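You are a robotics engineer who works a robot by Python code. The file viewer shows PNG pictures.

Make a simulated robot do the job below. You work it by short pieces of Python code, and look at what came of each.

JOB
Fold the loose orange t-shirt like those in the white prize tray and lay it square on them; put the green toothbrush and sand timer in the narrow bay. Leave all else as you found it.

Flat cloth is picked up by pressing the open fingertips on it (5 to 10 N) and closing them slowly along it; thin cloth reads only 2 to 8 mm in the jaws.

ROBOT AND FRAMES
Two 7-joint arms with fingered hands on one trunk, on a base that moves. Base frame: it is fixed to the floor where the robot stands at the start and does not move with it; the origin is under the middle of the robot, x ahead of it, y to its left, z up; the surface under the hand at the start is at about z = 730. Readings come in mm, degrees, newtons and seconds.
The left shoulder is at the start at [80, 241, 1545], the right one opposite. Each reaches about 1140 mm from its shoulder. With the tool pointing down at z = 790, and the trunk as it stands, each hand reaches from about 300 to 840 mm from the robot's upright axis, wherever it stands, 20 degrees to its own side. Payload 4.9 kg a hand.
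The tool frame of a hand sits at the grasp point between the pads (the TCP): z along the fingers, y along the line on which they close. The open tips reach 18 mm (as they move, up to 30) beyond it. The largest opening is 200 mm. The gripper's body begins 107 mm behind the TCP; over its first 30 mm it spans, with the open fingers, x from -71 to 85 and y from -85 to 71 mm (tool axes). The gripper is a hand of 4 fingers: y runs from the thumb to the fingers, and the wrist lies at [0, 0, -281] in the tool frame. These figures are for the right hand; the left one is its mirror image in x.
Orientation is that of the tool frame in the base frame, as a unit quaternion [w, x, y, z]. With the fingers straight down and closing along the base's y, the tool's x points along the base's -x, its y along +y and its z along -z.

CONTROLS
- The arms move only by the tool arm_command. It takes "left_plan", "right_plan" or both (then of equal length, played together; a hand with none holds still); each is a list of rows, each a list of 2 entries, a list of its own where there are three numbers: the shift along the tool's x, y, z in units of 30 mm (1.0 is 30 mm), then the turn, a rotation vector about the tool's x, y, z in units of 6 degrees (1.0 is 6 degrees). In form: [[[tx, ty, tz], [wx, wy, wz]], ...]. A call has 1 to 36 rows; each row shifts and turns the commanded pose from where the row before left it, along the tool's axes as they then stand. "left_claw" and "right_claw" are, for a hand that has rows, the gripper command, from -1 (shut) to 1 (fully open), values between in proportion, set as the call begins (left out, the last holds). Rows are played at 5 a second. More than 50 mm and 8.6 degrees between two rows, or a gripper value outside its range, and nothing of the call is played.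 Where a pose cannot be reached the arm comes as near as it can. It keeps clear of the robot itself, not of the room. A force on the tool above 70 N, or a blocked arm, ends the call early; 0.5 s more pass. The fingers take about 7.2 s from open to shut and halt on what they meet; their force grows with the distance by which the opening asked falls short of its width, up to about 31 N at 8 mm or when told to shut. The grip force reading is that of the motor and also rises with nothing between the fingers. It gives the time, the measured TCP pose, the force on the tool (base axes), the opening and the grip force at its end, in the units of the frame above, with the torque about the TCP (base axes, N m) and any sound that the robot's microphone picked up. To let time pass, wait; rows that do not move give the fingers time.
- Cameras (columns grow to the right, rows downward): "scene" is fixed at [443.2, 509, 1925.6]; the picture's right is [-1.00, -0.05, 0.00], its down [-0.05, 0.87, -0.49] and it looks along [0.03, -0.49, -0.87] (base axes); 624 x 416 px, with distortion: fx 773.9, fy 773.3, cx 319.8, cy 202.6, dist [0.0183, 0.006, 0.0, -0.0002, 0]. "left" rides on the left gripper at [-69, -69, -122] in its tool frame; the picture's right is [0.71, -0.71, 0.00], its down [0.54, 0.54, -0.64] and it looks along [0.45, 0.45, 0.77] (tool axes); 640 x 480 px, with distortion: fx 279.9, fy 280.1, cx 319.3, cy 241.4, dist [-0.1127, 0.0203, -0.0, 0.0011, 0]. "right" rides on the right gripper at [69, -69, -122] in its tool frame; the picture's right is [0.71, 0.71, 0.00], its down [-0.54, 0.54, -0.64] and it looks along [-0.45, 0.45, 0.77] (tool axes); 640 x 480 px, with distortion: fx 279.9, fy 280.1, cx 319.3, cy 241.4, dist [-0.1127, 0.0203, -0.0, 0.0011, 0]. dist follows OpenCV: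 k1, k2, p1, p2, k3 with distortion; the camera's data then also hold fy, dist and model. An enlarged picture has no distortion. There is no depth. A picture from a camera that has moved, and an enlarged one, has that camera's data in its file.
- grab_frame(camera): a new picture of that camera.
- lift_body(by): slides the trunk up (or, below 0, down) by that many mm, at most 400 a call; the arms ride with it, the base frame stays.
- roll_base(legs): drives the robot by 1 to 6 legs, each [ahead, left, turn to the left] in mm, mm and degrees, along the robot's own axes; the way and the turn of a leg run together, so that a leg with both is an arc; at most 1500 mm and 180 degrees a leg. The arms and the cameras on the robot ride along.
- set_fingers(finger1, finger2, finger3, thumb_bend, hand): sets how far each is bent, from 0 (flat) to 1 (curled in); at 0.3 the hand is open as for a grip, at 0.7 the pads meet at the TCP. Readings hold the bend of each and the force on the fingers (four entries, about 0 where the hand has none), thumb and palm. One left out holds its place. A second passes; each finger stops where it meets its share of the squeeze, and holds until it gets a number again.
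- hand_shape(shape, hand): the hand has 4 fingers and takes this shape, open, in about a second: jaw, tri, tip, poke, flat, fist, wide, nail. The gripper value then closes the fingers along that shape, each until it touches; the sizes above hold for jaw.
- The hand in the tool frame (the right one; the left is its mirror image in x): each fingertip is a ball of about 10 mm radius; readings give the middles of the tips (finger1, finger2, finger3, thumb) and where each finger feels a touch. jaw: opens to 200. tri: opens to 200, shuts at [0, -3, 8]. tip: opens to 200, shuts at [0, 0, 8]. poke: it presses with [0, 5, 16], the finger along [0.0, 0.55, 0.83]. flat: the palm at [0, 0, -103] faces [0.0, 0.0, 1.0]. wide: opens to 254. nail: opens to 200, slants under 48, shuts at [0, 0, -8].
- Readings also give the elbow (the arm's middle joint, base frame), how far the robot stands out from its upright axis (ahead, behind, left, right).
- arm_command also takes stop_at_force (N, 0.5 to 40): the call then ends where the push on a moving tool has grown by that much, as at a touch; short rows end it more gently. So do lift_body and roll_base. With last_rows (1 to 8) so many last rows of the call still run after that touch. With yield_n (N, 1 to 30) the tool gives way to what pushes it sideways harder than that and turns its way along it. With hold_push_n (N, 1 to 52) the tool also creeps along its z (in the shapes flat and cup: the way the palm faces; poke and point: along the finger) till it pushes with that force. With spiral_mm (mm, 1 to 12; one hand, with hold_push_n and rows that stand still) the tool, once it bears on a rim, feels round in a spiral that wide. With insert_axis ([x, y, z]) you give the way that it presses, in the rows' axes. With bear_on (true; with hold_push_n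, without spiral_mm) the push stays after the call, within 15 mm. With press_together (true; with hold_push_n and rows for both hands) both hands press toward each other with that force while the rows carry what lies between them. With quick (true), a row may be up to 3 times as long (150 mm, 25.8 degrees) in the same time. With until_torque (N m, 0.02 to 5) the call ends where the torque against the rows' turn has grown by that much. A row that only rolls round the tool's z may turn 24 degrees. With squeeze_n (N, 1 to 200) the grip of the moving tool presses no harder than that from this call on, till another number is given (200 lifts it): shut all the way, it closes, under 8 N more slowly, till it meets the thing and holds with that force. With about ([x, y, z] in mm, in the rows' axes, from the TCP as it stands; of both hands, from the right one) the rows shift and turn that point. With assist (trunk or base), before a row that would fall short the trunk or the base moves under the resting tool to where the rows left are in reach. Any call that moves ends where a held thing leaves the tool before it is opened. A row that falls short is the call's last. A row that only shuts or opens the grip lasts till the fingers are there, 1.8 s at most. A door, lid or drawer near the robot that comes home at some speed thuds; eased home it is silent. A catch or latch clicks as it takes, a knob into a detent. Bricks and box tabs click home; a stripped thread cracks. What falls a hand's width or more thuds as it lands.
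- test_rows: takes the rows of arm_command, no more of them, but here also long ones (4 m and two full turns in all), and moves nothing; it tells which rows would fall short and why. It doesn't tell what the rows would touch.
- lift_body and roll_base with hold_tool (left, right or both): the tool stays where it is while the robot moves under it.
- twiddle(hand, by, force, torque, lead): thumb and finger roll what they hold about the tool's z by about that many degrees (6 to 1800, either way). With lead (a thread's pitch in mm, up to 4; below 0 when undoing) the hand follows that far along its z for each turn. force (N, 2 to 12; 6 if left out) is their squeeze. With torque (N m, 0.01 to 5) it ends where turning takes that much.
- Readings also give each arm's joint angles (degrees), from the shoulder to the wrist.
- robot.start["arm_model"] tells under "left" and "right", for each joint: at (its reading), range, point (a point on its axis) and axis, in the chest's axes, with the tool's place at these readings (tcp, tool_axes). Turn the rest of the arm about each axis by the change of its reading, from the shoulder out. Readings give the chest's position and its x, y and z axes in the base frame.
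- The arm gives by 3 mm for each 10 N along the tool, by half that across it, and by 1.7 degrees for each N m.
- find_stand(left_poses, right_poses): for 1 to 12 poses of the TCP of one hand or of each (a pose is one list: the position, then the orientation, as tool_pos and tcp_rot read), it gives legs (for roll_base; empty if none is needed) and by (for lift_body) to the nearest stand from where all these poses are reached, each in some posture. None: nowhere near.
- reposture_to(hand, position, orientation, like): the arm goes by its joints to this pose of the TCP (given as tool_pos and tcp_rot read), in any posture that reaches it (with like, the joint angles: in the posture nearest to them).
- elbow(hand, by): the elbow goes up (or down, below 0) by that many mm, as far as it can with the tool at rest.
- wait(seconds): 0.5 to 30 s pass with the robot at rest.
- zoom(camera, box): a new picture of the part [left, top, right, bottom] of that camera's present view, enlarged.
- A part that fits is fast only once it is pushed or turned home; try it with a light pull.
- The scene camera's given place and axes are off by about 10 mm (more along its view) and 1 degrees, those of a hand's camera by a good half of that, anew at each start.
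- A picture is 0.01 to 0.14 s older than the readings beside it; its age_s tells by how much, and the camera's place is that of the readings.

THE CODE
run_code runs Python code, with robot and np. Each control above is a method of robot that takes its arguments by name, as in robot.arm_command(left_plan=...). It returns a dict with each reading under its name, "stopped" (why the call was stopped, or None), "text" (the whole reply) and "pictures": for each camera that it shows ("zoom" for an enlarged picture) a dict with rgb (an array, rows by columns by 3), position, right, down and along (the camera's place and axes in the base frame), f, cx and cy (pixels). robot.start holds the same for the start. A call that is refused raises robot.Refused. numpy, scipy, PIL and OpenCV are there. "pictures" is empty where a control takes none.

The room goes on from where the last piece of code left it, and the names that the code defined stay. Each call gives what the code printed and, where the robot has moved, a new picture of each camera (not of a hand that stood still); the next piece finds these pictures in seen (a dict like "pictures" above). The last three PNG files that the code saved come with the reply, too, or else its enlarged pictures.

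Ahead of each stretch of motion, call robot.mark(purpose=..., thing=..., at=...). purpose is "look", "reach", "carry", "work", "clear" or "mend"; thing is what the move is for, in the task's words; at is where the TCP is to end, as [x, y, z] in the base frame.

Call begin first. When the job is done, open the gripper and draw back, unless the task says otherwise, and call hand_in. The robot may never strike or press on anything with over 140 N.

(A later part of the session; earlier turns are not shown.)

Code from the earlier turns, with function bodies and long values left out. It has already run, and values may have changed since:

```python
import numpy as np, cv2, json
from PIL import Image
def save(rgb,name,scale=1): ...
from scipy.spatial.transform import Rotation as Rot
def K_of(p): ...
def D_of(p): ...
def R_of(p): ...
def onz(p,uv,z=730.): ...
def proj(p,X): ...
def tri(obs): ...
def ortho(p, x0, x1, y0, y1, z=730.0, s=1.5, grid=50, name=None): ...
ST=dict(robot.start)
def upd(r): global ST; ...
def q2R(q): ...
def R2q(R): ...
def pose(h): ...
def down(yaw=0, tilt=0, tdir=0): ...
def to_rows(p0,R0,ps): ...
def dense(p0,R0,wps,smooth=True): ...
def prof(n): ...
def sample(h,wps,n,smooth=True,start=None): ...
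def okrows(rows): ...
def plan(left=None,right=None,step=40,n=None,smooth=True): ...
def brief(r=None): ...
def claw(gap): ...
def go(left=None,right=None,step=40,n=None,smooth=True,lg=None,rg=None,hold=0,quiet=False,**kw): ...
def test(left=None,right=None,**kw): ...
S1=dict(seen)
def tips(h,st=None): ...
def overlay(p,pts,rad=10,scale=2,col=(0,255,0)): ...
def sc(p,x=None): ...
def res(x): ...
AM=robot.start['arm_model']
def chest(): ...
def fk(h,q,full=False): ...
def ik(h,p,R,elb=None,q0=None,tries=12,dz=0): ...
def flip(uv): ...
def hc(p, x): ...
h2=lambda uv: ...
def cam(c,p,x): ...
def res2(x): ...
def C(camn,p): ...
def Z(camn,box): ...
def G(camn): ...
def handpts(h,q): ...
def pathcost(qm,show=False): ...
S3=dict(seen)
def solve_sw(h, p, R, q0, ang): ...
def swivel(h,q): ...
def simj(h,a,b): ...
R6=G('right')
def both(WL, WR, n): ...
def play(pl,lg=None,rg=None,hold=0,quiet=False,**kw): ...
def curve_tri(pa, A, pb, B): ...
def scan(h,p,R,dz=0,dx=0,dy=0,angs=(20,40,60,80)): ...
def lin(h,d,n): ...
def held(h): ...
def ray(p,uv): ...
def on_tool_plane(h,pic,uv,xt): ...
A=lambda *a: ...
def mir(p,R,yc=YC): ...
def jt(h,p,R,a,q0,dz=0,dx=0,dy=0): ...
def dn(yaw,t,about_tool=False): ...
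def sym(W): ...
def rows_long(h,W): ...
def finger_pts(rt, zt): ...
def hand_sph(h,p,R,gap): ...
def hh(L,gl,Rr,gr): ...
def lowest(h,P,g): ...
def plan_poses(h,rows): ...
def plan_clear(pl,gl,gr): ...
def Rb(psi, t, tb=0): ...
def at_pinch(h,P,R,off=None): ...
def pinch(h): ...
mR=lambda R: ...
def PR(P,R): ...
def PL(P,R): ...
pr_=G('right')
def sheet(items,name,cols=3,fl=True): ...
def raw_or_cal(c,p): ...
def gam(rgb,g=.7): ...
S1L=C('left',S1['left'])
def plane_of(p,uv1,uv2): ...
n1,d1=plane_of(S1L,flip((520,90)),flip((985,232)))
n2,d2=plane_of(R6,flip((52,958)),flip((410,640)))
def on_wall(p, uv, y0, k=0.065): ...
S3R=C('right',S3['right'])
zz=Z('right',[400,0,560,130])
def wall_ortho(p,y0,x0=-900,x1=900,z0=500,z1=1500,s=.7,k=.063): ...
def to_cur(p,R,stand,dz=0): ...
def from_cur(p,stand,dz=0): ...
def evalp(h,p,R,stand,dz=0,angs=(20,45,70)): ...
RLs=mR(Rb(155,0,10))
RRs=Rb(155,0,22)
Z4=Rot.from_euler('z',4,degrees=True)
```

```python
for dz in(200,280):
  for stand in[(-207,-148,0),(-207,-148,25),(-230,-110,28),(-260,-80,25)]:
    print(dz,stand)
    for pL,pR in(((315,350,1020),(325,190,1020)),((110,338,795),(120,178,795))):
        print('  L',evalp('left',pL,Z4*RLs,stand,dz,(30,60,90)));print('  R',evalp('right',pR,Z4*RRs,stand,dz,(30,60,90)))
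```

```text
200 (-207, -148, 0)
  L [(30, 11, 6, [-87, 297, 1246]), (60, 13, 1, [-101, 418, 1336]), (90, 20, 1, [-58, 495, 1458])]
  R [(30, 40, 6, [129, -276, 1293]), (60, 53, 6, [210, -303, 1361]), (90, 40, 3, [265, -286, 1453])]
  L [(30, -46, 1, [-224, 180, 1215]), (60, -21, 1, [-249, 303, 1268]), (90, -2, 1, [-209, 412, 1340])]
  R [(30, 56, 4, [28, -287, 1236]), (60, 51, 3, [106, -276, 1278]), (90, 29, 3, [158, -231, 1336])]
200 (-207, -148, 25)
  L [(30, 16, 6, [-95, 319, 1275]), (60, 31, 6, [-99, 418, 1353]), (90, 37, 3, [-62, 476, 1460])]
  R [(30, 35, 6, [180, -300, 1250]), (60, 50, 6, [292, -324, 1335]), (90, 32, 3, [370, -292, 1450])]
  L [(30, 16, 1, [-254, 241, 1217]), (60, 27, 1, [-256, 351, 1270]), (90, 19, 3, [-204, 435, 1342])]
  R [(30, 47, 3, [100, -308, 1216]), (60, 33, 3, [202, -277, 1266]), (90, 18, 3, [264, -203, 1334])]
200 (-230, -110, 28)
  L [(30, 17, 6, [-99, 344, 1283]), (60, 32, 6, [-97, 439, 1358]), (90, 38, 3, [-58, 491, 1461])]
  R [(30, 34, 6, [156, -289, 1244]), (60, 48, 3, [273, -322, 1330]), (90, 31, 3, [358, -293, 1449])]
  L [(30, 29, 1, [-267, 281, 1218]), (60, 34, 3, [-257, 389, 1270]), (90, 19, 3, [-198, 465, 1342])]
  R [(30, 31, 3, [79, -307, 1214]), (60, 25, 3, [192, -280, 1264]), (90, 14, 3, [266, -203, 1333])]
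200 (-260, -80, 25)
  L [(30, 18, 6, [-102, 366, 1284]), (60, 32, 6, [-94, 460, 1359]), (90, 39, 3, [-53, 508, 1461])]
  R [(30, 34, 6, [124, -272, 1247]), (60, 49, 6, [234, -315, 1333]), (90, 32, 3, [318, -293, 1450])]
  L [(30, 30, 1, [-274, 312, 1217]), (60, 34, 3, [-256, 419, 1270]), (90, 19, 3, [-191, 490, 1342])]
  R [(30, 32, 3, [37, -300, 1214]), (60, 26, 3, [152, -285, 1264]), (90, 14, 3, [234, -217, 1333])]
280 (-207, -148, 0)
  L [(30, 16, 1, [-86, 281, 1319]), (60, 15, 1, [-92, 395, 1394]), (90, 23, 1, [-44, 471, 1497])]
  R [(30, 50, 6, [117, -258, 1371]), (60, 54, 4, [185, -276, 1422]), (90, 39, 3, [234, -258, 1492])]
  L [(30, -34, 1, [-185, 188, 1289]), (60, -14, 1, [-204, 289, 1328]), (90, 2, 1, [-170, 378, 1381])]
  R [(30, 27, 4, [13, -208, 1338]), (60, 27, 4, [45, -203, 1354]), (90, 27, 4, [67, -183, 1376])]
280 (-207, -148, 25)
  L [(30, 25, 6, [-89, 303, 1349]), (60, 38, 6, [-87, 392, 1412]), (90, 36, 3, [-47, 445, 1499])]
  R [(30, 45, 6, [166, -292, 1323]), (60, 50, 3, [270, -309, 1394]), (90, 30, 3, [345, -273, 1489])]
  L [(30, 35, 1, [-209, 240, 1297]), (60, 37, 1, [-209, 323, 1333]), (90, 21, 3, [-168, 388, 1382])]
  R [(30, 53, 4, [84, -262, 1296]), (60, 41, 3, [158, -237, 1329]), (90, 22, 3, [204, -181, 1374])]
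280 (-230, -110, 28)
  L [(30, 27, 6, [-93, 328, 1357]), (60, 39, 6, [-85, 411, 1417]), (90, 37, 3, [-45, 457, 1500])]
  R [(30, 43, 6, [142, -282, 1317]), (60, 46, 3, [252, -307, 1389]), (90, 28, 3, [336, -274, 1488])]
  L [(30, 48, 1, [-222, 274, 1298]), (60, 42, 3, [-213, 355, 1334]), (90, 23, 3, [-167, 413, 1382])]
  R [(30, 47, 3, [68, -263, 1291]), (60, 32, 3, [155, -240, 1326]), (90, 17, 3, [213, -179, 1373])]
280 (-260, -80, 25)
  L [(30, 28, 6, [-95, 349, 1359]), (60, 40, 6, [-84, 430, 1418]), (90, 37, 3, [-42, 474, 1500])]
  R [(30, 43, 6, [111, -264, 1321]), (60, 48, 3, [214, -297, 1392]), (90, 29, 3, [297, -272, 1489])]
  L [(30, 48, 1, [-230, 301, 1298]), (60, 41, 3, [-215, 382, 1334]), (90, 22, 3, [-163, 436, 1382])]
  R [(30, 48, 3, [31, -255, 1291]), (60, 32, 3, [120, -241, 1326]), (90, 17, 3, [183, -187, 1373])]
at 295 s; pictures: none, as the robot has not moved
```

```python
r=upd(robot.lift_body(by=260,hold_tool='both')); brief(r)
print(held('left'),held('right'),pinch('left'),pinch('right'))
stand=(-207.4,-147.5,27.3)
def pair(c,yaw,half,RrR,RrL,cur=None):
    # c: middle between the pinches; RrR, RrL: orientations in right-hand terms
    Zr=Rot.from_euler('z',yaw,degrees=True);c=np.array(c,float)
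    o=[]
    for h,s,R in(('left',1,mR(RrL)),('right',-1,RrR)):
        P,R=c+Zr.apply([0,s*half,0]),Zr*R
        if cur is not None: P,R=to_cur(P,R,cur)
        o.append(at_pinch(h,P,R))
    return o
E=pair((255,225,1035),4,76,Rb(155,0,22),Rb(155,0,10),stand);print(E[0][0],E[1][0])
ce=to_cur((255,225,1035),Rb(0,0),stand)[0];c0=A(385,-154,1030)
W=[pair(c0+(ce-c0)*.33,-7,76,Rb(122,0,60),Rb(122,0,58)),pair(c0+(ce-c0)*.66,-15,76,Rb(147,0,44),Rb(147,0,38)),E]
pl,d=both([w[0] for w in W],[w[1] for w in W],14)
print(len(pl['left_plan']),d.round(),[c[0] for c in plan_clear(pl,4,6)])
print(robot.test_rows(**pl)['text'])
for i in(3,6,9,len(pl['left_plan'])-1):
    P=plan_poses('left',pl['left_plan'])[i];print(evalp('left',*P,tuple(ST['robot x, y, heading']),0,(45,70)))
```

```text
left p [ 391.   -72.1 1033.8] z [ 0.   -0.91 -0.42] y [ 1.   -0.01  0.03] F [-0.5, 0.4, 2.0] gap 5.8 grip 14.2 J [61.3, 35.7, -97.9, 68.8, 110.8, -61.7, -14.4] elb [32.0, 298.0, 1337.0]
right p [ 393.9 -237.5 1033.4] z [ 0.    0.91 -0.42] y [1.   0.01 0.03] F [-0.9, -1.3, -0.8] gap 6.4 grip 13.9 J [62.3, 32.9, -92.8, 67.9, 105.8, -66.1, -13.9] elb [23.0, -583.0, 1327.0]
t 299.0 stopped None chest [-199.9, -148.3, 1703.3]
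(19.4, [1.0, 4.0, 9.0], [2.0, -16.0, 6.0], 14.2) (19.9, [-2.0, 1.0, 9.0], [0.0, -19.0, 8.0], 13.9) [ 384.9590802   -77.85553694 1029.33221726] [ 385.1428692  -230.56627504 1028.84740532]
[ 402.74024637   39.5084284  1043.05488674] [ 348.51679416  -92.31412264 1045.73306972]
14 [165. 164. 163. 162. 160. 158. 156. 155. 152. 150. 148. 145. 143. 143.] [36, 33, 30, 29, 30, 26, 24, 25, 28, 27, 25, 25, 25, 25]
every row is in reach
left fingertips at the last pose, as now bent (base frame): [[288.0, 35.0, 1046.0], [404.0, 35.0, 1036.0], [518.0, 41.0, 1029.0], [402.0, 54.0, 1035.0]]
right fingertips at the last pose, as now bent (base frame): [[269.0, -8.0, 1060.0], [351.0, -91.0, 1039.0], [427.0, -173.0, 1023.0], [335.0, -102.0, 1034.0]]
[(45, 39, 6, [36, 270, 1324]), (70, 44, 3, [77, 326, 1378])]
[(45, 34, 6, [50, 279, 1334]), (70, 46, 3, [91, 337, 1395])]
[(45, 31, 6, [54, 286, 1340]), (70, 45, 3, [101, 348, 1412])]
[(45, 24, 6, [58, 283, 1341]), (70, 39, 6, [117, 346, 1422])]
at 299 s; pictures: scene
```

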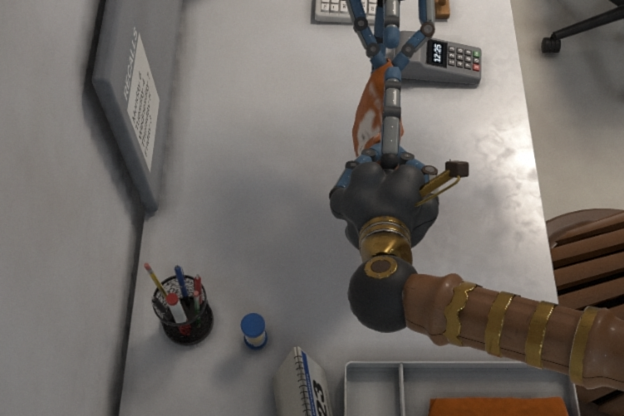

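```python
r=play(pl)
print(held('left'),held('right'),pinch('left'),pinch('right'))
pl_=G('left');pr_=G('right')
save(pl_['rgb'][::-1,::-1],'b.png',2);save(pr_['rgb'][::-1,::-1],'c.png',2)
zs=Z('scene',[270,110,490,330]);save(zs['rgb'],'a.png',1.6)
print(ST['stands out'])
```

```text
left p [ 404.1   40.1 1043.2] z [-0.07 -0.17 -0.98] y [ 0.04 -0.99  0.16] F [-1.4, -0.6, 0.4] gap 5.4 grip 14.3 J [50.3, 60.8, -111.5, 90.5, 68.4, -66.7, -40.5] elb [148.0, 363.0, 1473.0]
right p [ 347.8  -91.6 1046.7] z [ 0.15  0.35 -0.93] y [0.72 0.61 0.34] F [0.8, 0.2, 0.0] gap 6.1 grip 14.6 J [46.5, 32.9, -101.3, 100.4, 35.3, -70.5, 16.1] elb [66.0, -532.0, 1325.0]
t 302.8 stopped None chest [-199.0, -146.8, 1704.3]
  > left joints allow a turn about the tool's z of: [130.0, -240.0]
  > right joints allow a turn about the tool's z of: [180.0, -260.0]
(19.4, [1.0, 4.0, 9.0], [2.0, -16.0, 6.0], 14.3) (20.3, [-4.0, 1.0, 8.0], [-0.0, -19.0, 7.0], 14.6) [ 404.77907567   44.96988482 1035.11278304] [ 343.7418624   -96.22830206 1036.14654847]
[740.0, 300.0, 600.0, 470.0]
at 304 s; pictures: scene, right, left, b.png, c.png, a.png
```

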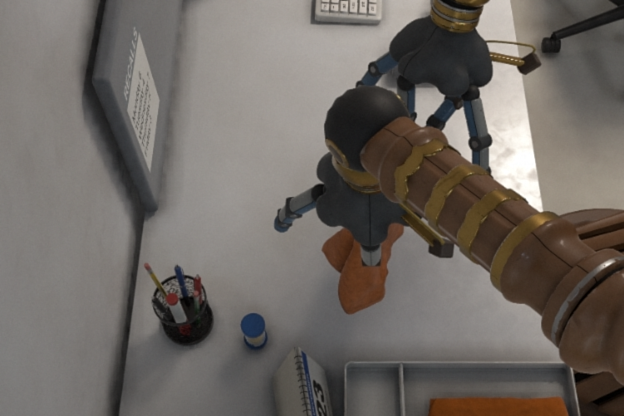

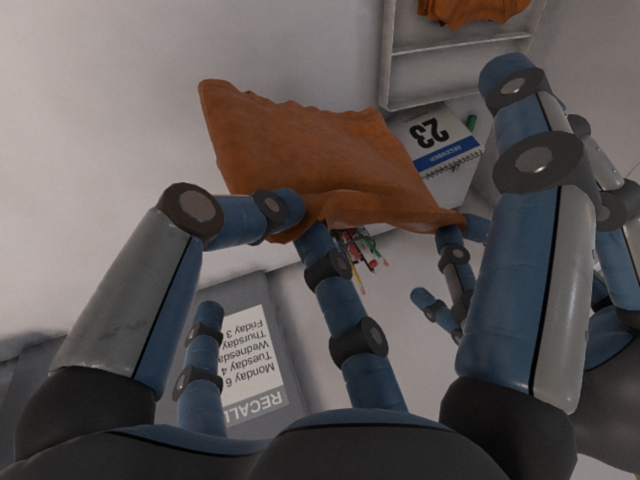

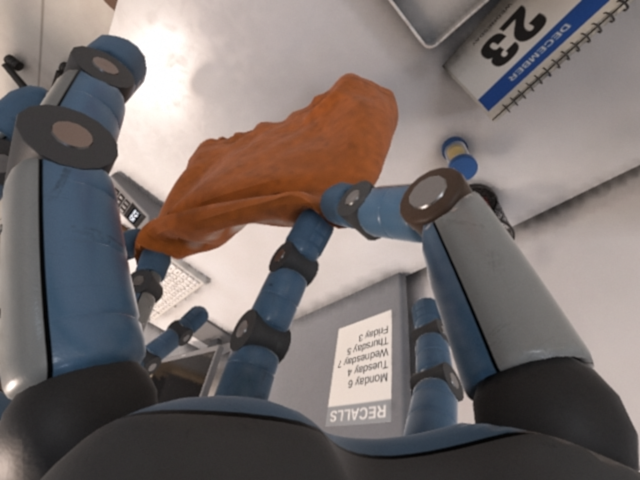

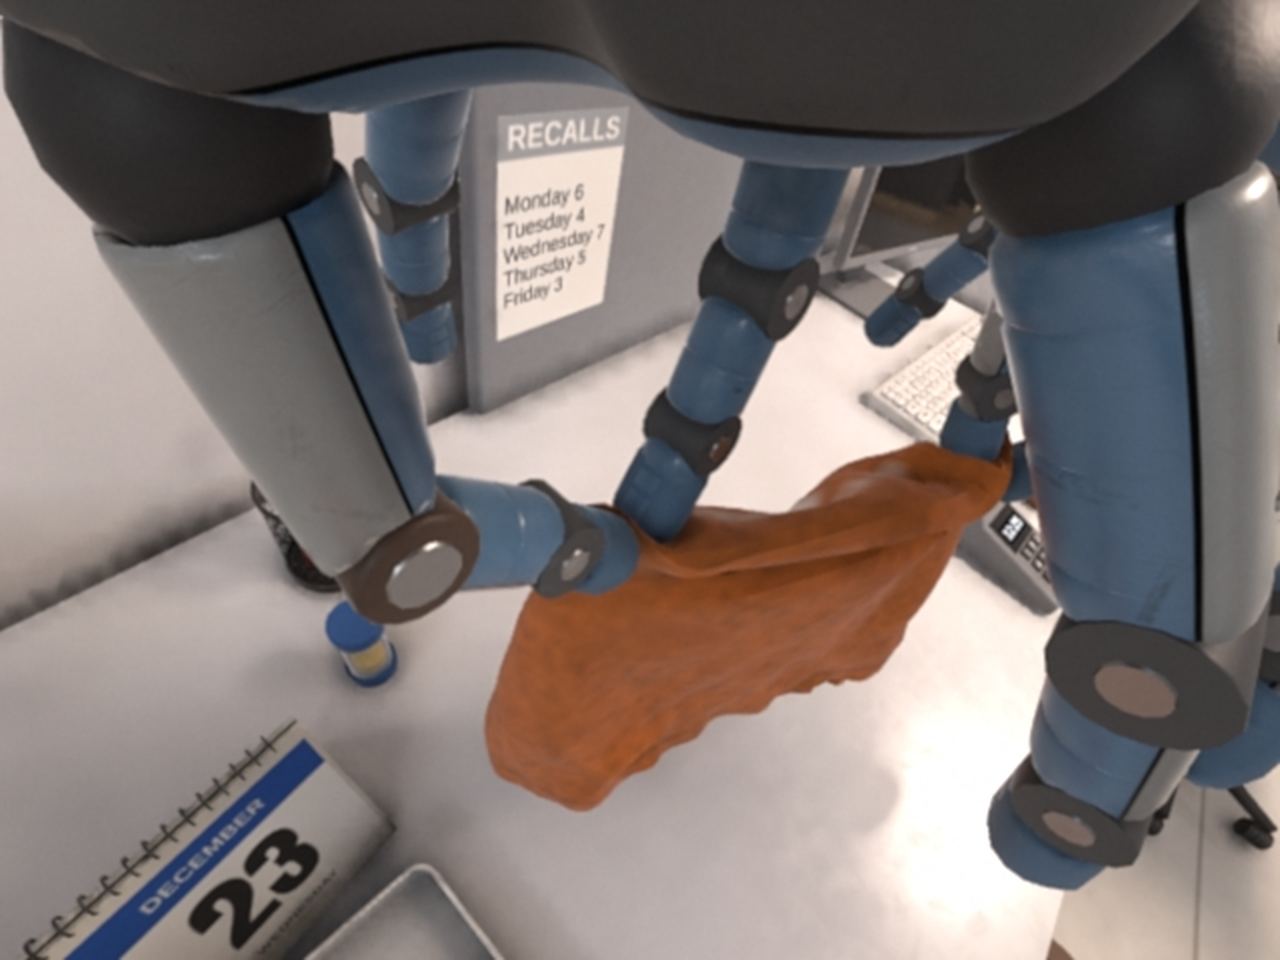

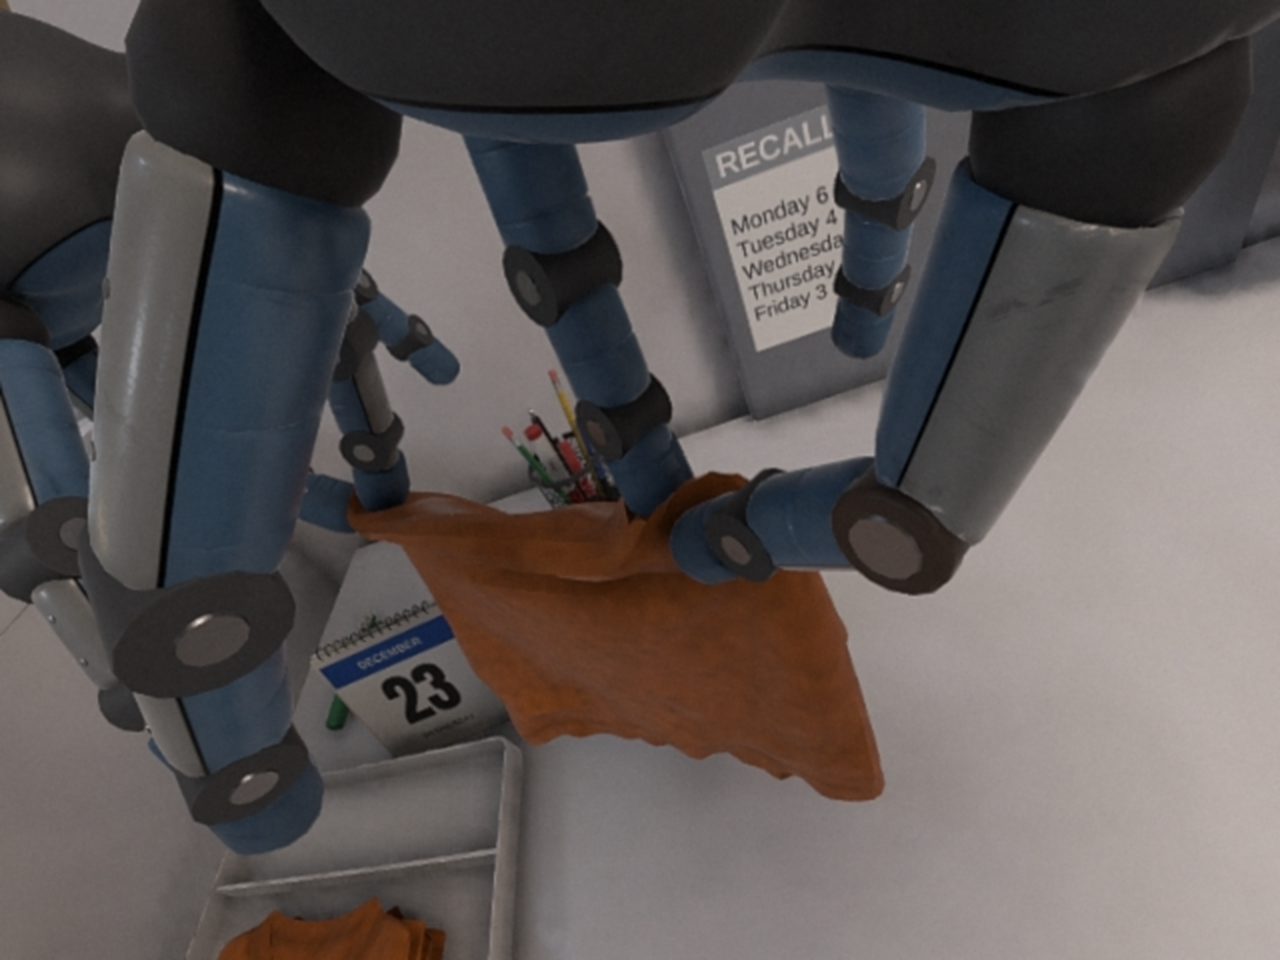

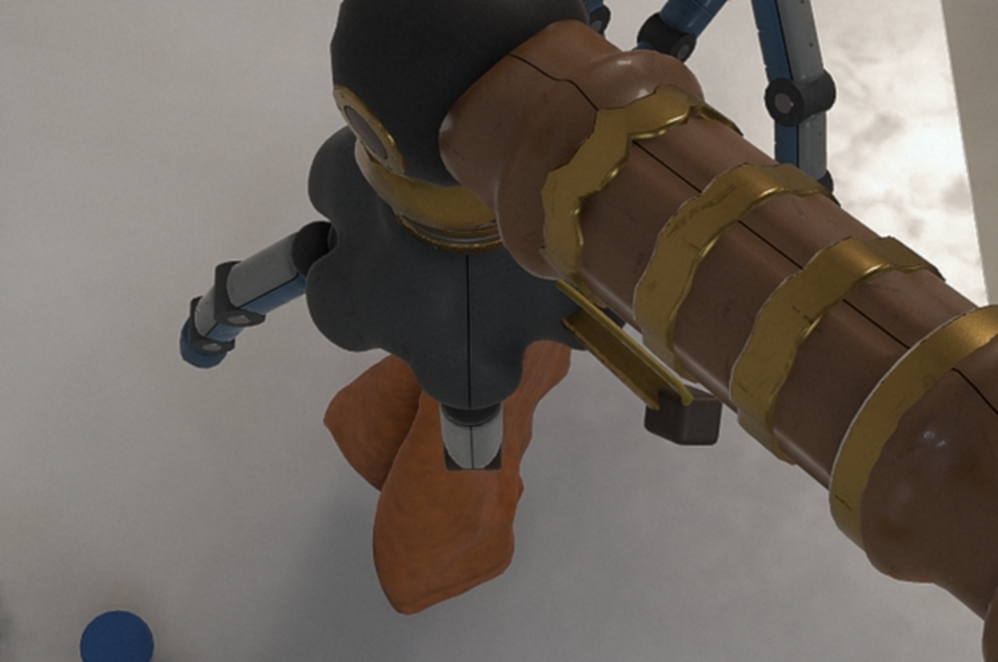

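```python
u=(pinch('left')-pinch('right'));u/=np.linalg.norm(u);f_=np.cross(u,[0,0,1.]);c_=(pinch('left')+pinch('right'))/2
def loc(X): X=np.array(X)-c_;return np.array([X@f_,X@u,X[2]]).round()
s16=lambda uv:(uv[0]/1.6,uv[1]/1.6)
for nm,obs in dict(bl=[(pl_,flip((585,808))),(pr_,flip((533,743)))],br=[(pl_,flip((870,678))),(pr_,flip((875,797)))],
   bl2=[(pl_,flip((585,808))),(zs,s16((512,562)))],side=[(pl_,flip((490,750))),(zs,s16((400,612)))],mid=[(pl_,flip((760,710))),(pr_,flip((700,756)))]).items():
    X,e=tri(obs);print(nm,X.round(),loc(X),np.round(e,1))
for z in(800,830,860): print(z,loc(onz(zs,s16((325,420)),z)[0]),loc(onz(zs,s16((400,612)),z)[0]),loc(onz(zs,s16((512,562)),z)[0]))
zl=Z('left',[170,60,410,260]);save(zl['rgb'][::-1,::-1],'b.png',1.8)
zr=Z('right',[180,60,480,260]);save(zr['rgb'][::-1,::-1],'c.png',1.8)
```

```text
bl [378.  60. 844.] [ -30.   81. -191.] [0.6 0.6]
br [ 315. -128.  843.] [ -14. -116. -193.] [3.8 3.8]
bl2 [376.  63. 857.] [ -34.   83. -179.] [1.1 1.1]
side [431.  81. 836.] [  10.  122. -200.] [4.1 4.1]
mid [350. -48. 852.] [ -13.  -29. -184.] [0.9 0.9]
800 [  94.   32. -236.] [  11.  112. -236.] [ -29.   61. -236.]
830 [  88.   44. -206.] [   7.  122. -206.] [ -32.   73. -206.]
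860 [  81.   57. -176.] [   3.  133. -176.] [ -35.   85. -176.]
at 305 s; pictures: b.png, c.png
```

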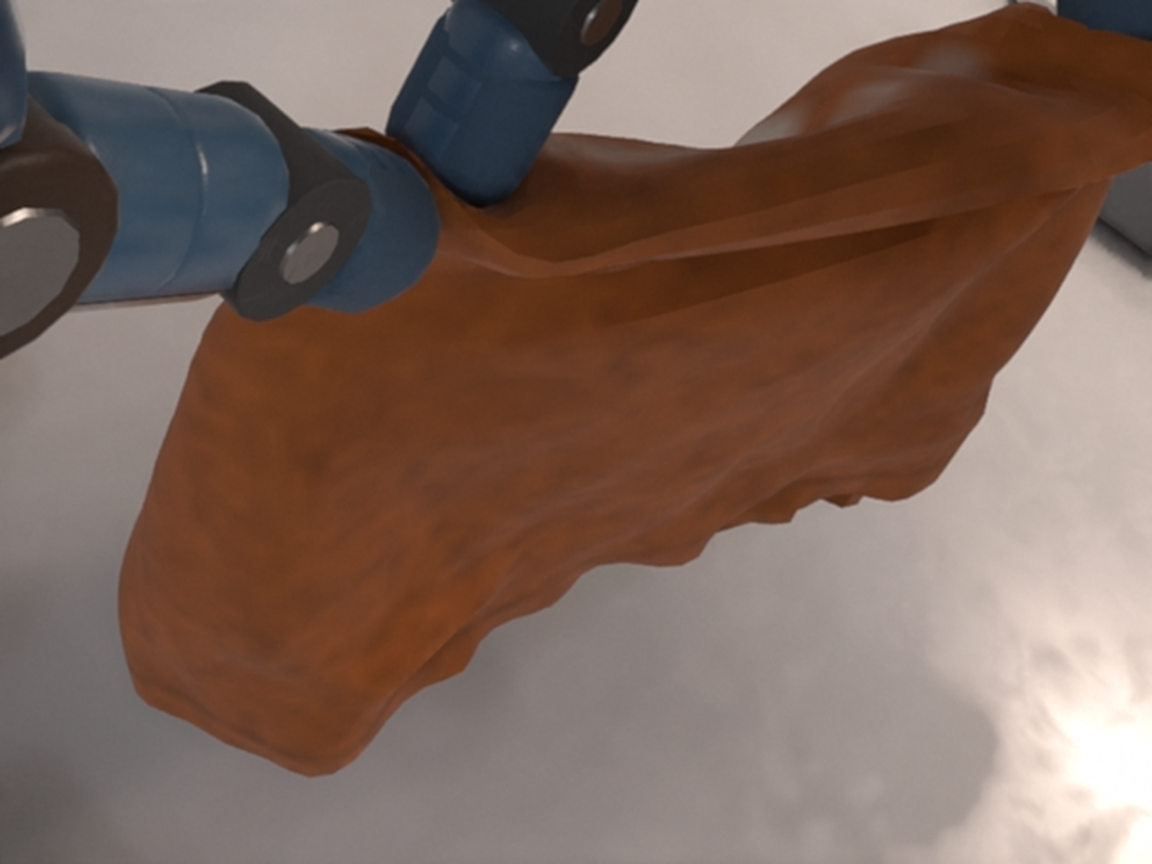

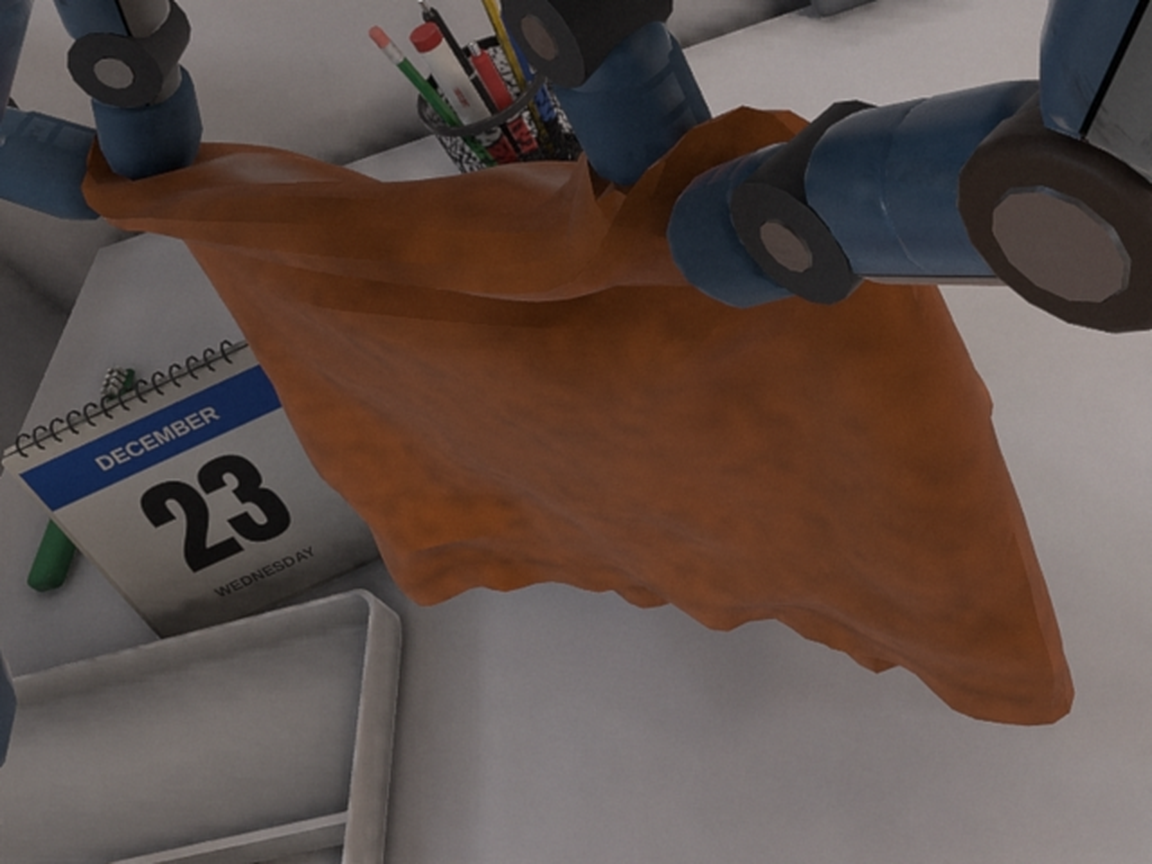

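```python
cur=tuple(ST['robot x, y, heading'])
for dz in(0,-120,-180,-260):
    print(dz)
    for c,psi,tb in(((90,-156,960),70,61),((125,-156,960),70,61),((250,-156,880),48,50),((385,-156,775),25,25)):
        L,R=pair(c,0,76,Rb(psi,0,tb),Rb(psi,0,tb))
        print('  ',c,[x[:3] for x in evalp('right',*R,cur,dz,(35,55,75))],evalp('left',*L,cur,dz,(55,)))
```

```text
0
   (90, -156, 960) [(35, -39, 1), (55, -16, 1), (75, 0, 3)] [(55, -13, 1, [-227, 306, 1321])]
   (125, -156, 960) [(35, -31, 1), (55, -8, 1), (75, 3, 3)] [(55, -6, 1, [-193, 311, 1317])]
   (250, -156, 880) [(35, 14, 1), (55, 26, 1), (75, 21, 3)] [(55, 27, 3, [-53, 282, 1303])]
   (385, -156, 775) [(35, 31, 4), (55, 31, 4), (75, 31, 4)] [(55, 32, 4, [110, 144, 1325])]
-120
   (90, -156, 960) [(35, -41, 1), (55, -18, 1), (75, 0, 1)] [(55, -15, 1, [-259, 340, 1233])]
   (125, -156, 960) [(35, -33, 1), (55, -11, 1), (75, 5, 3)] [(55, -8, 1, [-222, 348, 1226])]
   (250, -156, 880) [(35, 2, 1), (55, 17, 1), (75, 19, 3)] [(55, 19, 1, [-82, 336, 1208])]
   (385, -156, 775) [(35, 48, 6), (55, 50, 3), (75, 36, 3)] [(55, 49, 3, [74, 249, 1212])]
-180
   (90, -156, 960) [(35, -40, 1), (55, -18, 1), (75, 0, 1)] [(55, -15, 1, [-266, 355, 1186])]
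   (125, -156, 960) [(35, -32, 1), (55, -11, 1), (75, 5, 1)] [(55, -8, 1, [-228, 364, 1179])]
   (250, -156, 880) [(35, 0, 1), (55, 15, 1), (75, 20, 3)] [(55, 17, 1, [-87, 356, 1161])]
   (385, -156, 775) [(35, 41, 6), (55, 47, 3), (75, 35, 3)] [(55, 47, 3, [69, 277, 1163])]
-260
   (90, -156, 960) [(35, -38, 1), (55, -17, 1), (75, 0, 1)] [(55, -14, 1, [-266, 372, 1121])]
   (125, -156, 960) [(35, -30, 1), (55, -10, 1), (75, 5, 1)] [(55, -7, 1, [-226, 382, 1114])]
   (250, -156, 880) [(35, 2, 1), (55, 15, 1), (75, 23, 3)] [(55, 17, 1, [-85, 377, 1097])]
   (385, -156, 775) [(35, 33, 6), (55, 45, 6), (75, 36, 3)] [(55, 46, 6, [72, 305, 1100])]
at 305 s; pictures: none, as the robot has not moved
```

```python
def Rt(psi,tb,toe=0,pit=0): return Rot.from_euler('y',pit,degrees=True)*Rot.from_euler('z',toe,degrees=True)*Rb(psi,0,tb)
for dz in(0,-160):
    print(dz)
    for c,psi,tb,toe in(((110,-156,960),70,61,25),((110,-156,960),70,61,35),((140,-156,960),70,61,25),((250,-156,880),50,52,12)):
        L,R=pair(c,0,76,Rt(psi,tb,toe),Rt(psi,tb,toe))
        print('  ',c,toe,hh(L,4,R,6),[x[:3] for x in evalp('right',*R,cur,dz,(35,55,75))],evalp('left',*L,cur,dz,(55,)))
```

```text
0
   (110, -156, 960) 25 (-1, 's-', 's+') [(35, -2, 1), (55, 14, 1), (75, 14, 3)] [(55, 16, 1, [-95, 309, 1310])]
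   (110, -156, 960) 35 (-7, 's-', 's+') [(35, 12, 1), (55, 25, 1), (75, 19, 3)] [(55, 25, 3, [-52, 297, 1310])]
   (140, -156, 960) 25 (-1, 's-', 's+') [(35, 7, 1), (55, 21, 1), (75, 19, 3)] [(55, 22, 1, [-69, 302, 1310])]
   (250, -156, 880) 12 (-3, 's-', 's+') [(35, 37, 1), (55, 40, 1), (75, 29, 3)] [(55, 39, 3, [-6, 262, 1305])]
-160
   (110, -156, 960) 25 (-1, 's-', 's+') [(35, -8, 1), (55, 9, 1), (75, 16, 3)] [(55, 11, 1, [-119, 365, 1186])]
   (110, -156, 960) 35 (-7, 's-', 's+') [(35, 4, 1), (55, 19, 1), (75, 21, 3)] [(55, 21, 1, [-72, 358, 1184])]
   (140, -156, 960) 25 (-1, 's-', 's+') [(35, 0, 1), (55, 14, 1), (75, 20, 3)] [(55, 16, 1, [-92, 361, 1184])]
   (250, -156, 880) 12 (-3, 's-', 's+') [(35, 15, 1), (55, 25, 1), (75, 25, 3)] [(55, 27, 1, [-43, 337, 1175])]
at 305 s; pictures: none, as the robot has not moved
```

```python
for dz in(-160,):
    for c,psi,tb,toe,pit in(((110,-156,960),45,50,0,25),((110,-156,960),45,50,0,40),((130,-156,960),40,45,0,30),((130,-156,960),55,57,0,40),((130,-156,960),60,60,0,30),((130,-156,960),90,64,0,0),((130,-156,960),90,64,15,0),((130,-156,960),100,64,25,0),((130,-156,960),30,34,0,25)):
        L,R=pair(c,0,76,Rt(psi,tb,toe,pit),Rt(psi,tb,toe,pit))
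        print('  ',c,(psi,tb,toe,pit),hh(L,4,R,6),[x[:3] for x in evalp('right',*R,cur,dz,(35,55,75))],evalp('left',*L,cur,dz,(55,)))
zs=Z('scene',[310,200,420,330]);save(gam(zs['rgb'],.8),'a.png',1.6)
```

```text
(110, -156, 960) (45, 50, 0, 25) (34, 's-', 's+') [(35, -15, 1), (55, 3, 1), (75, 13, 3)] [(55, 6, 1, [-145, 374, 1193])]
   (110, -156, 960) (45, 50, 0, 40) (34, 's-', 's+') [(35, -6, 1), (55, 10, 1), (75, 17, 3)] [(55, 13, 1, [-109, 363, 1184])]
   (130, -156, 960) (40, 45, 0, 30) (35, 's-', 's+') [(35, -2, 1), (55, 13, 1), (75, 19, 3)] [(55, 16, 1, [-95, 371, 1192])]
   (130, -156, 960) (55, 57, 0, 40) (35, 's-', 's+') [(35, -7, 1), (55, 9, 1), (75, 17, 3)] [(55, 11, 1, [-117, 357, 1180])]
   (130, -156, 960) (60, 60, 0, 30) (37, 's-', 's+') [(35, -15, 1), (55, 3, 1), (75, 14, 3)] [(55, 5, 1, [-148, 360, 1182])]
   (130, -156, 960) (90, 64, 0, 0) (33, 's-', 's+') [(35, -33, 1), (55, -11, 1), (75, 5, 1)] [(55, -9, 1, [-224, 355, 1192])]
   (130, -156, 960) (90, 64, 15, 0) (32, 's-', 's+') [(35, -15, 1), (55, 2, 1), (75, 14, 3)] [(55, 4, 1, [-151, 362, 1184])]
   (130, -156, 960) (100, 64, 25, 0) (54, 's-', 's+') [(35, -2, 1), (55, 12, 1), (75, 19, 3)] [(55, 14, 1, [-102, 359, 1182])]
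   (130, -156, 960) (30, 34, 0, 25) (46, 's-', 's+') [(35, 4, 1), (55, 19, 1), (75, 20, 3)] [(55, 23, 1, [-61, 376, 1200])]
at 305 s; pictures: a.png
```

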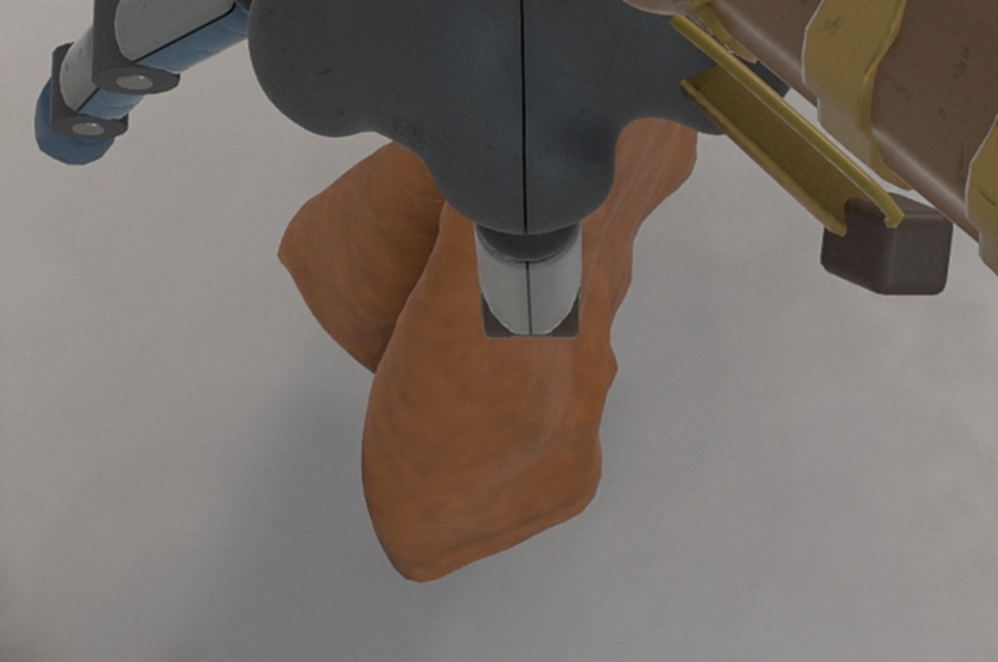

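```python
c0=(pinch('left')+pinch('right'))/2
W=[pair((355,-62,1033),-15,76,Rt(147,44),Rt(147,38)),pair((325,-100,1030),-7,76,Rt(122,60),Rt(122,58)),pair((285,-135,1022),-2,76,Rt(92,65),Rt(92,65)),
   pair((225,-153,1010),0,76,Rt(62,60,0,5),Rt(62,60,0,5)),pair((175,-156,1000),0,76,Rt(42,48,0,14),Rt(42,48,0,14)),pair((140,-156,985),0,76,Rt(34,38,0,20),Rt(34,38,0,20))]
pl,d=both([w[0] for w in W],[w[1] for w in W],22)
print(len(pl['left_plan']),[c[0] for c in plan_clear(pl,4,6)])
t=robot.test_rows(**pl)['text'];print(t)
def pinch_dist(pl):
    o=[]
    for L,R in zip(plan_poses('left',pl['left_plan']),plan_poses('right',pl['right_plan'])):
        tl=np.array(ST['left_fingertips']);tr=np.array(ST['right_fingertips'])
        o.append(round(float(np.linalg.norm(L[0]+L[1].apply((tl[1]+tl[3])/2)-R[0]-R[1].apply((tr[1]+tr[3])/2)))))
    return o
print(pinch_dist(pl))
```

```text
24 [26, 25, 25, 26, 27, 24, 23, 24, 28, 28, 28, 31, 35, 33, 31, 31, 33, 33, 31, 32, 36, 36, 38, 40]
every row is in reach
left fingertips at the last pose, as now bent (base frame): [[245.0, -126.0, 986.0], [142.0, -74.0, 978.0], [38.0, -24.0, 978.0], [137.0, -86.0, 993.0]]
right fingertips at the last pose, as now bent (base frame): [[249.0, -189.0, 985.0], [142.0, -241.0, 978.0], [42.0, -291.0, 976.0], [138.0, -226.0, 993.0]]
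[154, 153, 153, 152, 152, 152, 152, 152, 152, 152, 152, 152, 152, 152, 152, 152, 152, 152, 152, 152, 152, 152, 152, 152]
at 305 s; pictures: scene
```

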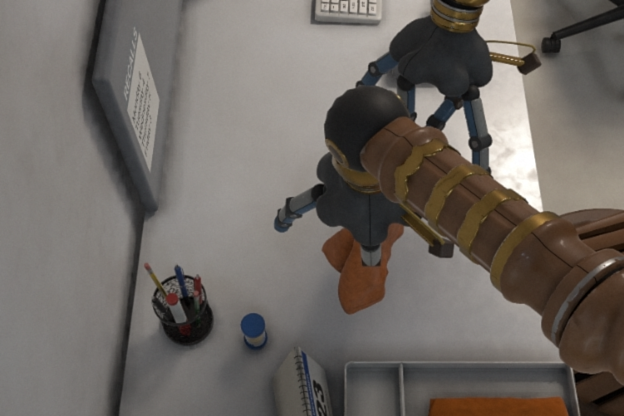

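```python
robot.mark(purpose='mend',thing='orange t-shirt whose side flaps sprang open',at=[375,-156,770])
r=play(pl)
print(held('left'),held('right'),pinch('left'),pinch('right'))
pl_=G('left');pr_=G('right')
save(pl_['rgb'][::-1,::-1],'b.png',2);save(gam(pr_['rgb'][::-1,::-1]),'c.png',2)
zs=Z('scene',[420,90,620,290]);save(gam(zs['rgb'],.8),'a.png',1.6)
```

```text
left p [143.9 -71.3 986.3] z [-0.27 -0.61 -0.74] y [ 0.35  0.66 -0.67] F [-0.1, -0.1, 0.7] gap 5.4 grip 13.8 J [70.5, 51.4, -135.1, 100.6, 84.8, -48.0, 94.4] elb [11.0, 396.0, 1403.0]
right p [ 147.2 -244.2  984.7] z [-0.27  0.62 -0.74] y [ 0.35 -0.65 -0.67] F [0.3, -0.6, -0.8] gap 5.8 grip 13.9 J [74.5, 50.4, -134.2, 99.8, 85.0, -51.5, 91.0] elb [-10.0, -695.0, 1397.0]
t 310.2 stopped None chest [-201.4, -148.3, 1704.6]
  > left joints allow a turn about the tool's z of: [260.0, -80.0]
  > right joints allow a turn about the tool's z of: [80.0, -260.0]
(19.4, [1.0, 4.0, 9.0], [2.0, -16.0, 6.0], 13.8) (20.1, [0.0, 1.0, 10.0], [0.0, -19.0, 8.0], 13.9) [138.55976564 -79.01124589 985.0356489 ] [ 141.79955982 -232.99570404  984.24283709]
at 311 s; pictures: scene, right, left, b.png, c.png, a.png
```

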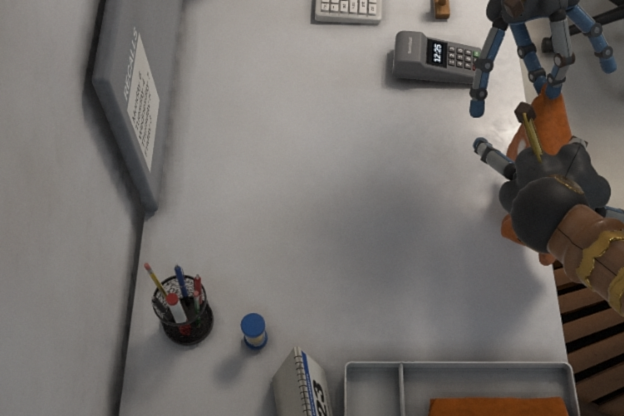

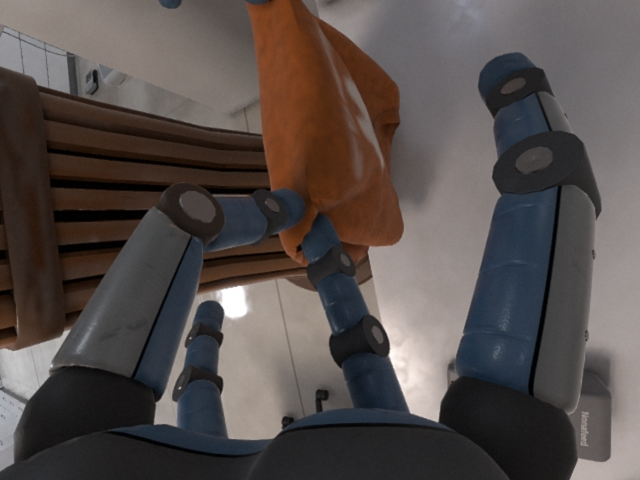

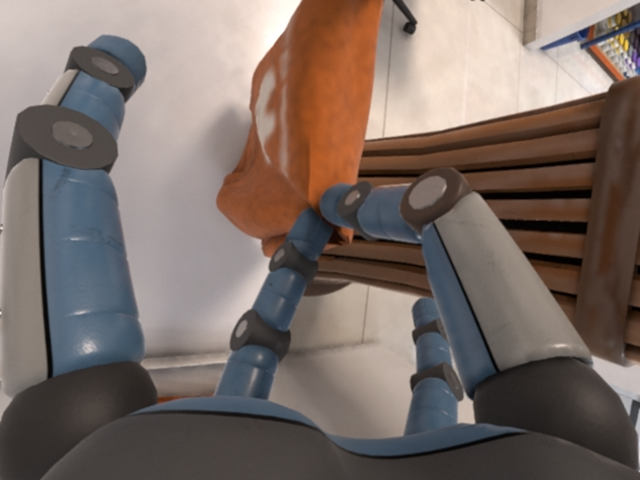

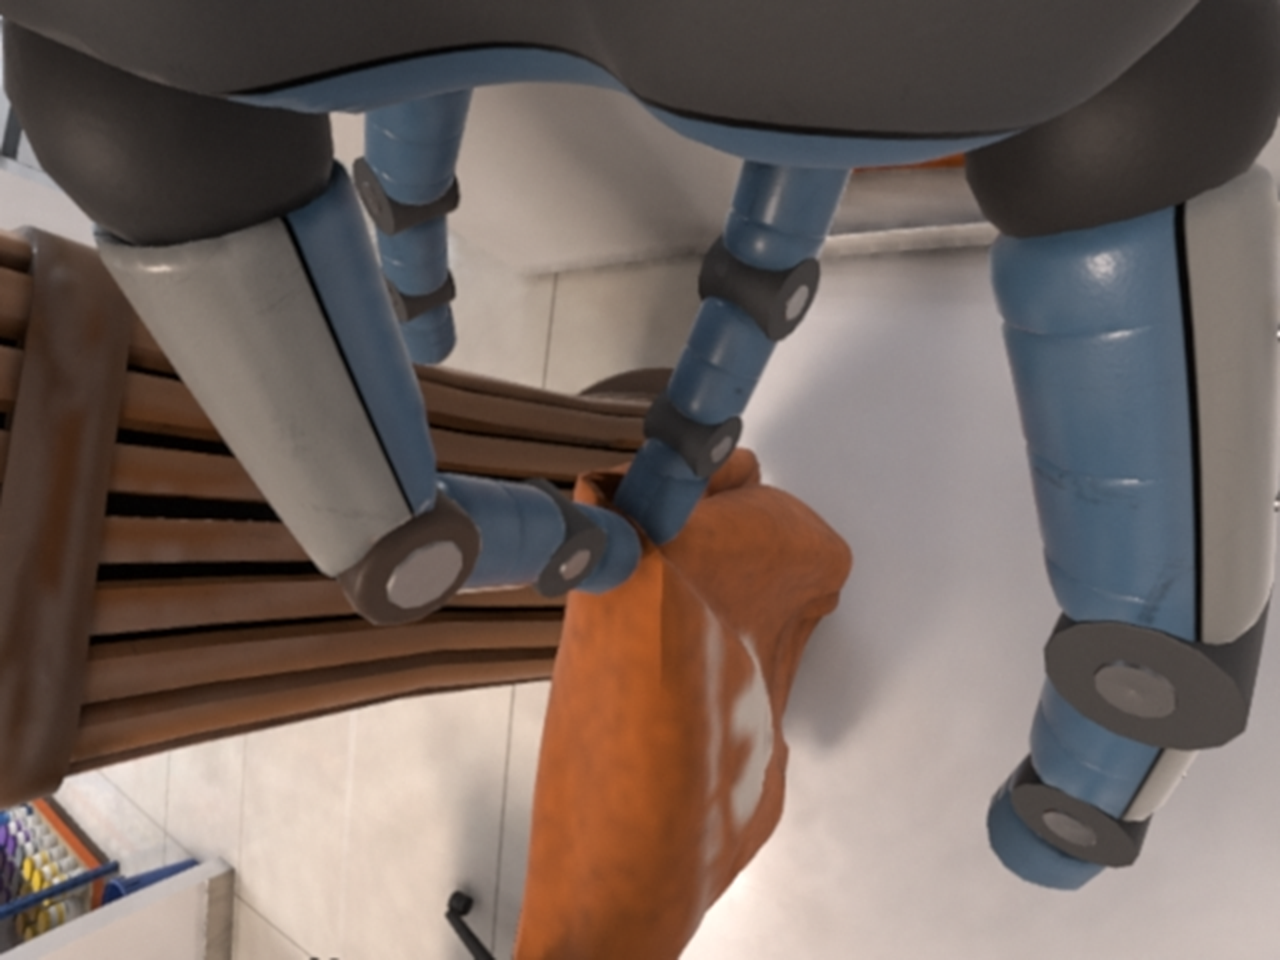

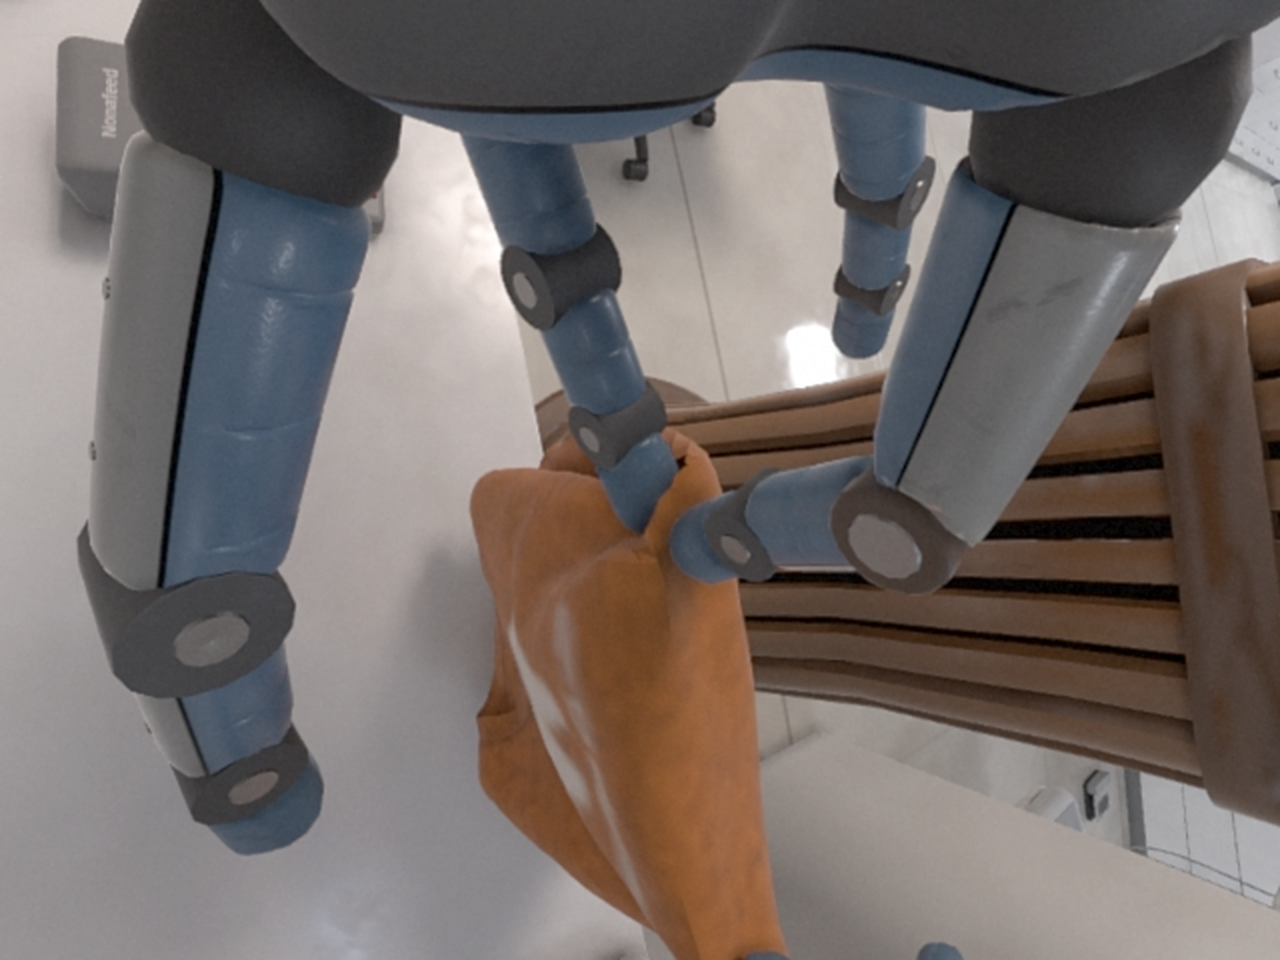

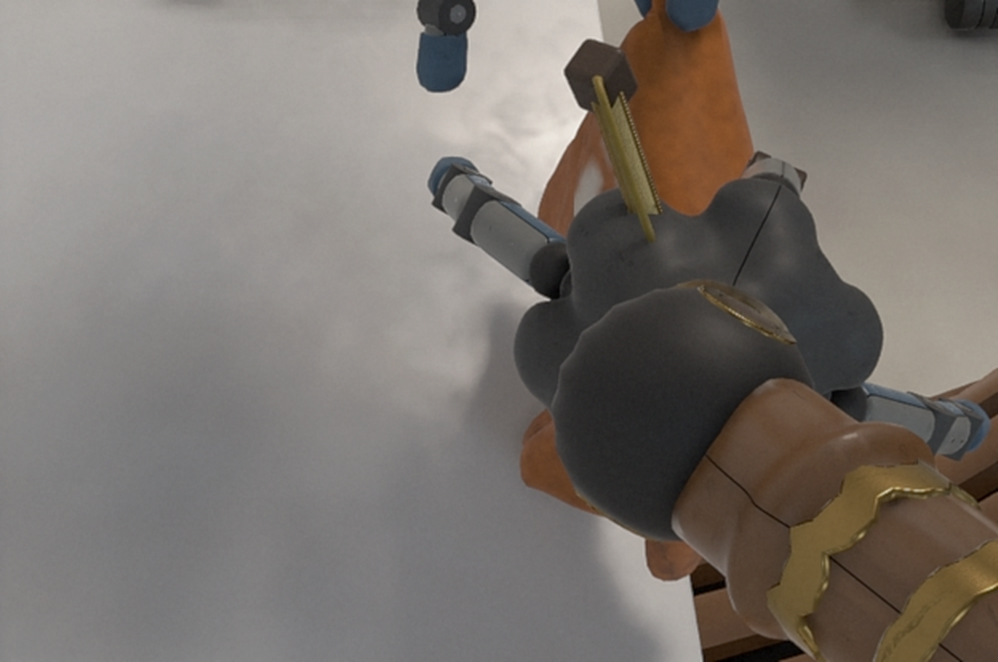

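```python
for nm,obs in dict(lsh=[(pl_,flip((852,560))),(pr_,flip((482,785)))],lsh2=[(pl_,flip((852,560))),(zs,s16((522,475)))],lneck=[(pl_,flip((836,610))),(pr_,flip((478,715)))],
   rsh=[(pl_,flip((782,812))),(pr_,flip((474,490)))],lwing=[(pl_,flip((745,450))),(zs,s16((665,580)))]).items():
    X,e=tri(obs);print(nm,X.round(),np.round(e,1))
```

```text
lsh [183. -89. 790.] [1.6 1.6]
lsh2 [183. -88. 784.] [1.8 1.8]
lneck [ 176. -121.  767.] [1.9 1.9]
rsh [ 160. -258.  760.] [5.2 5.2]
lwing [114. -33. 787.] [1.1 1.1]
at 311 s; pictures: none, as the robot has not moved
```

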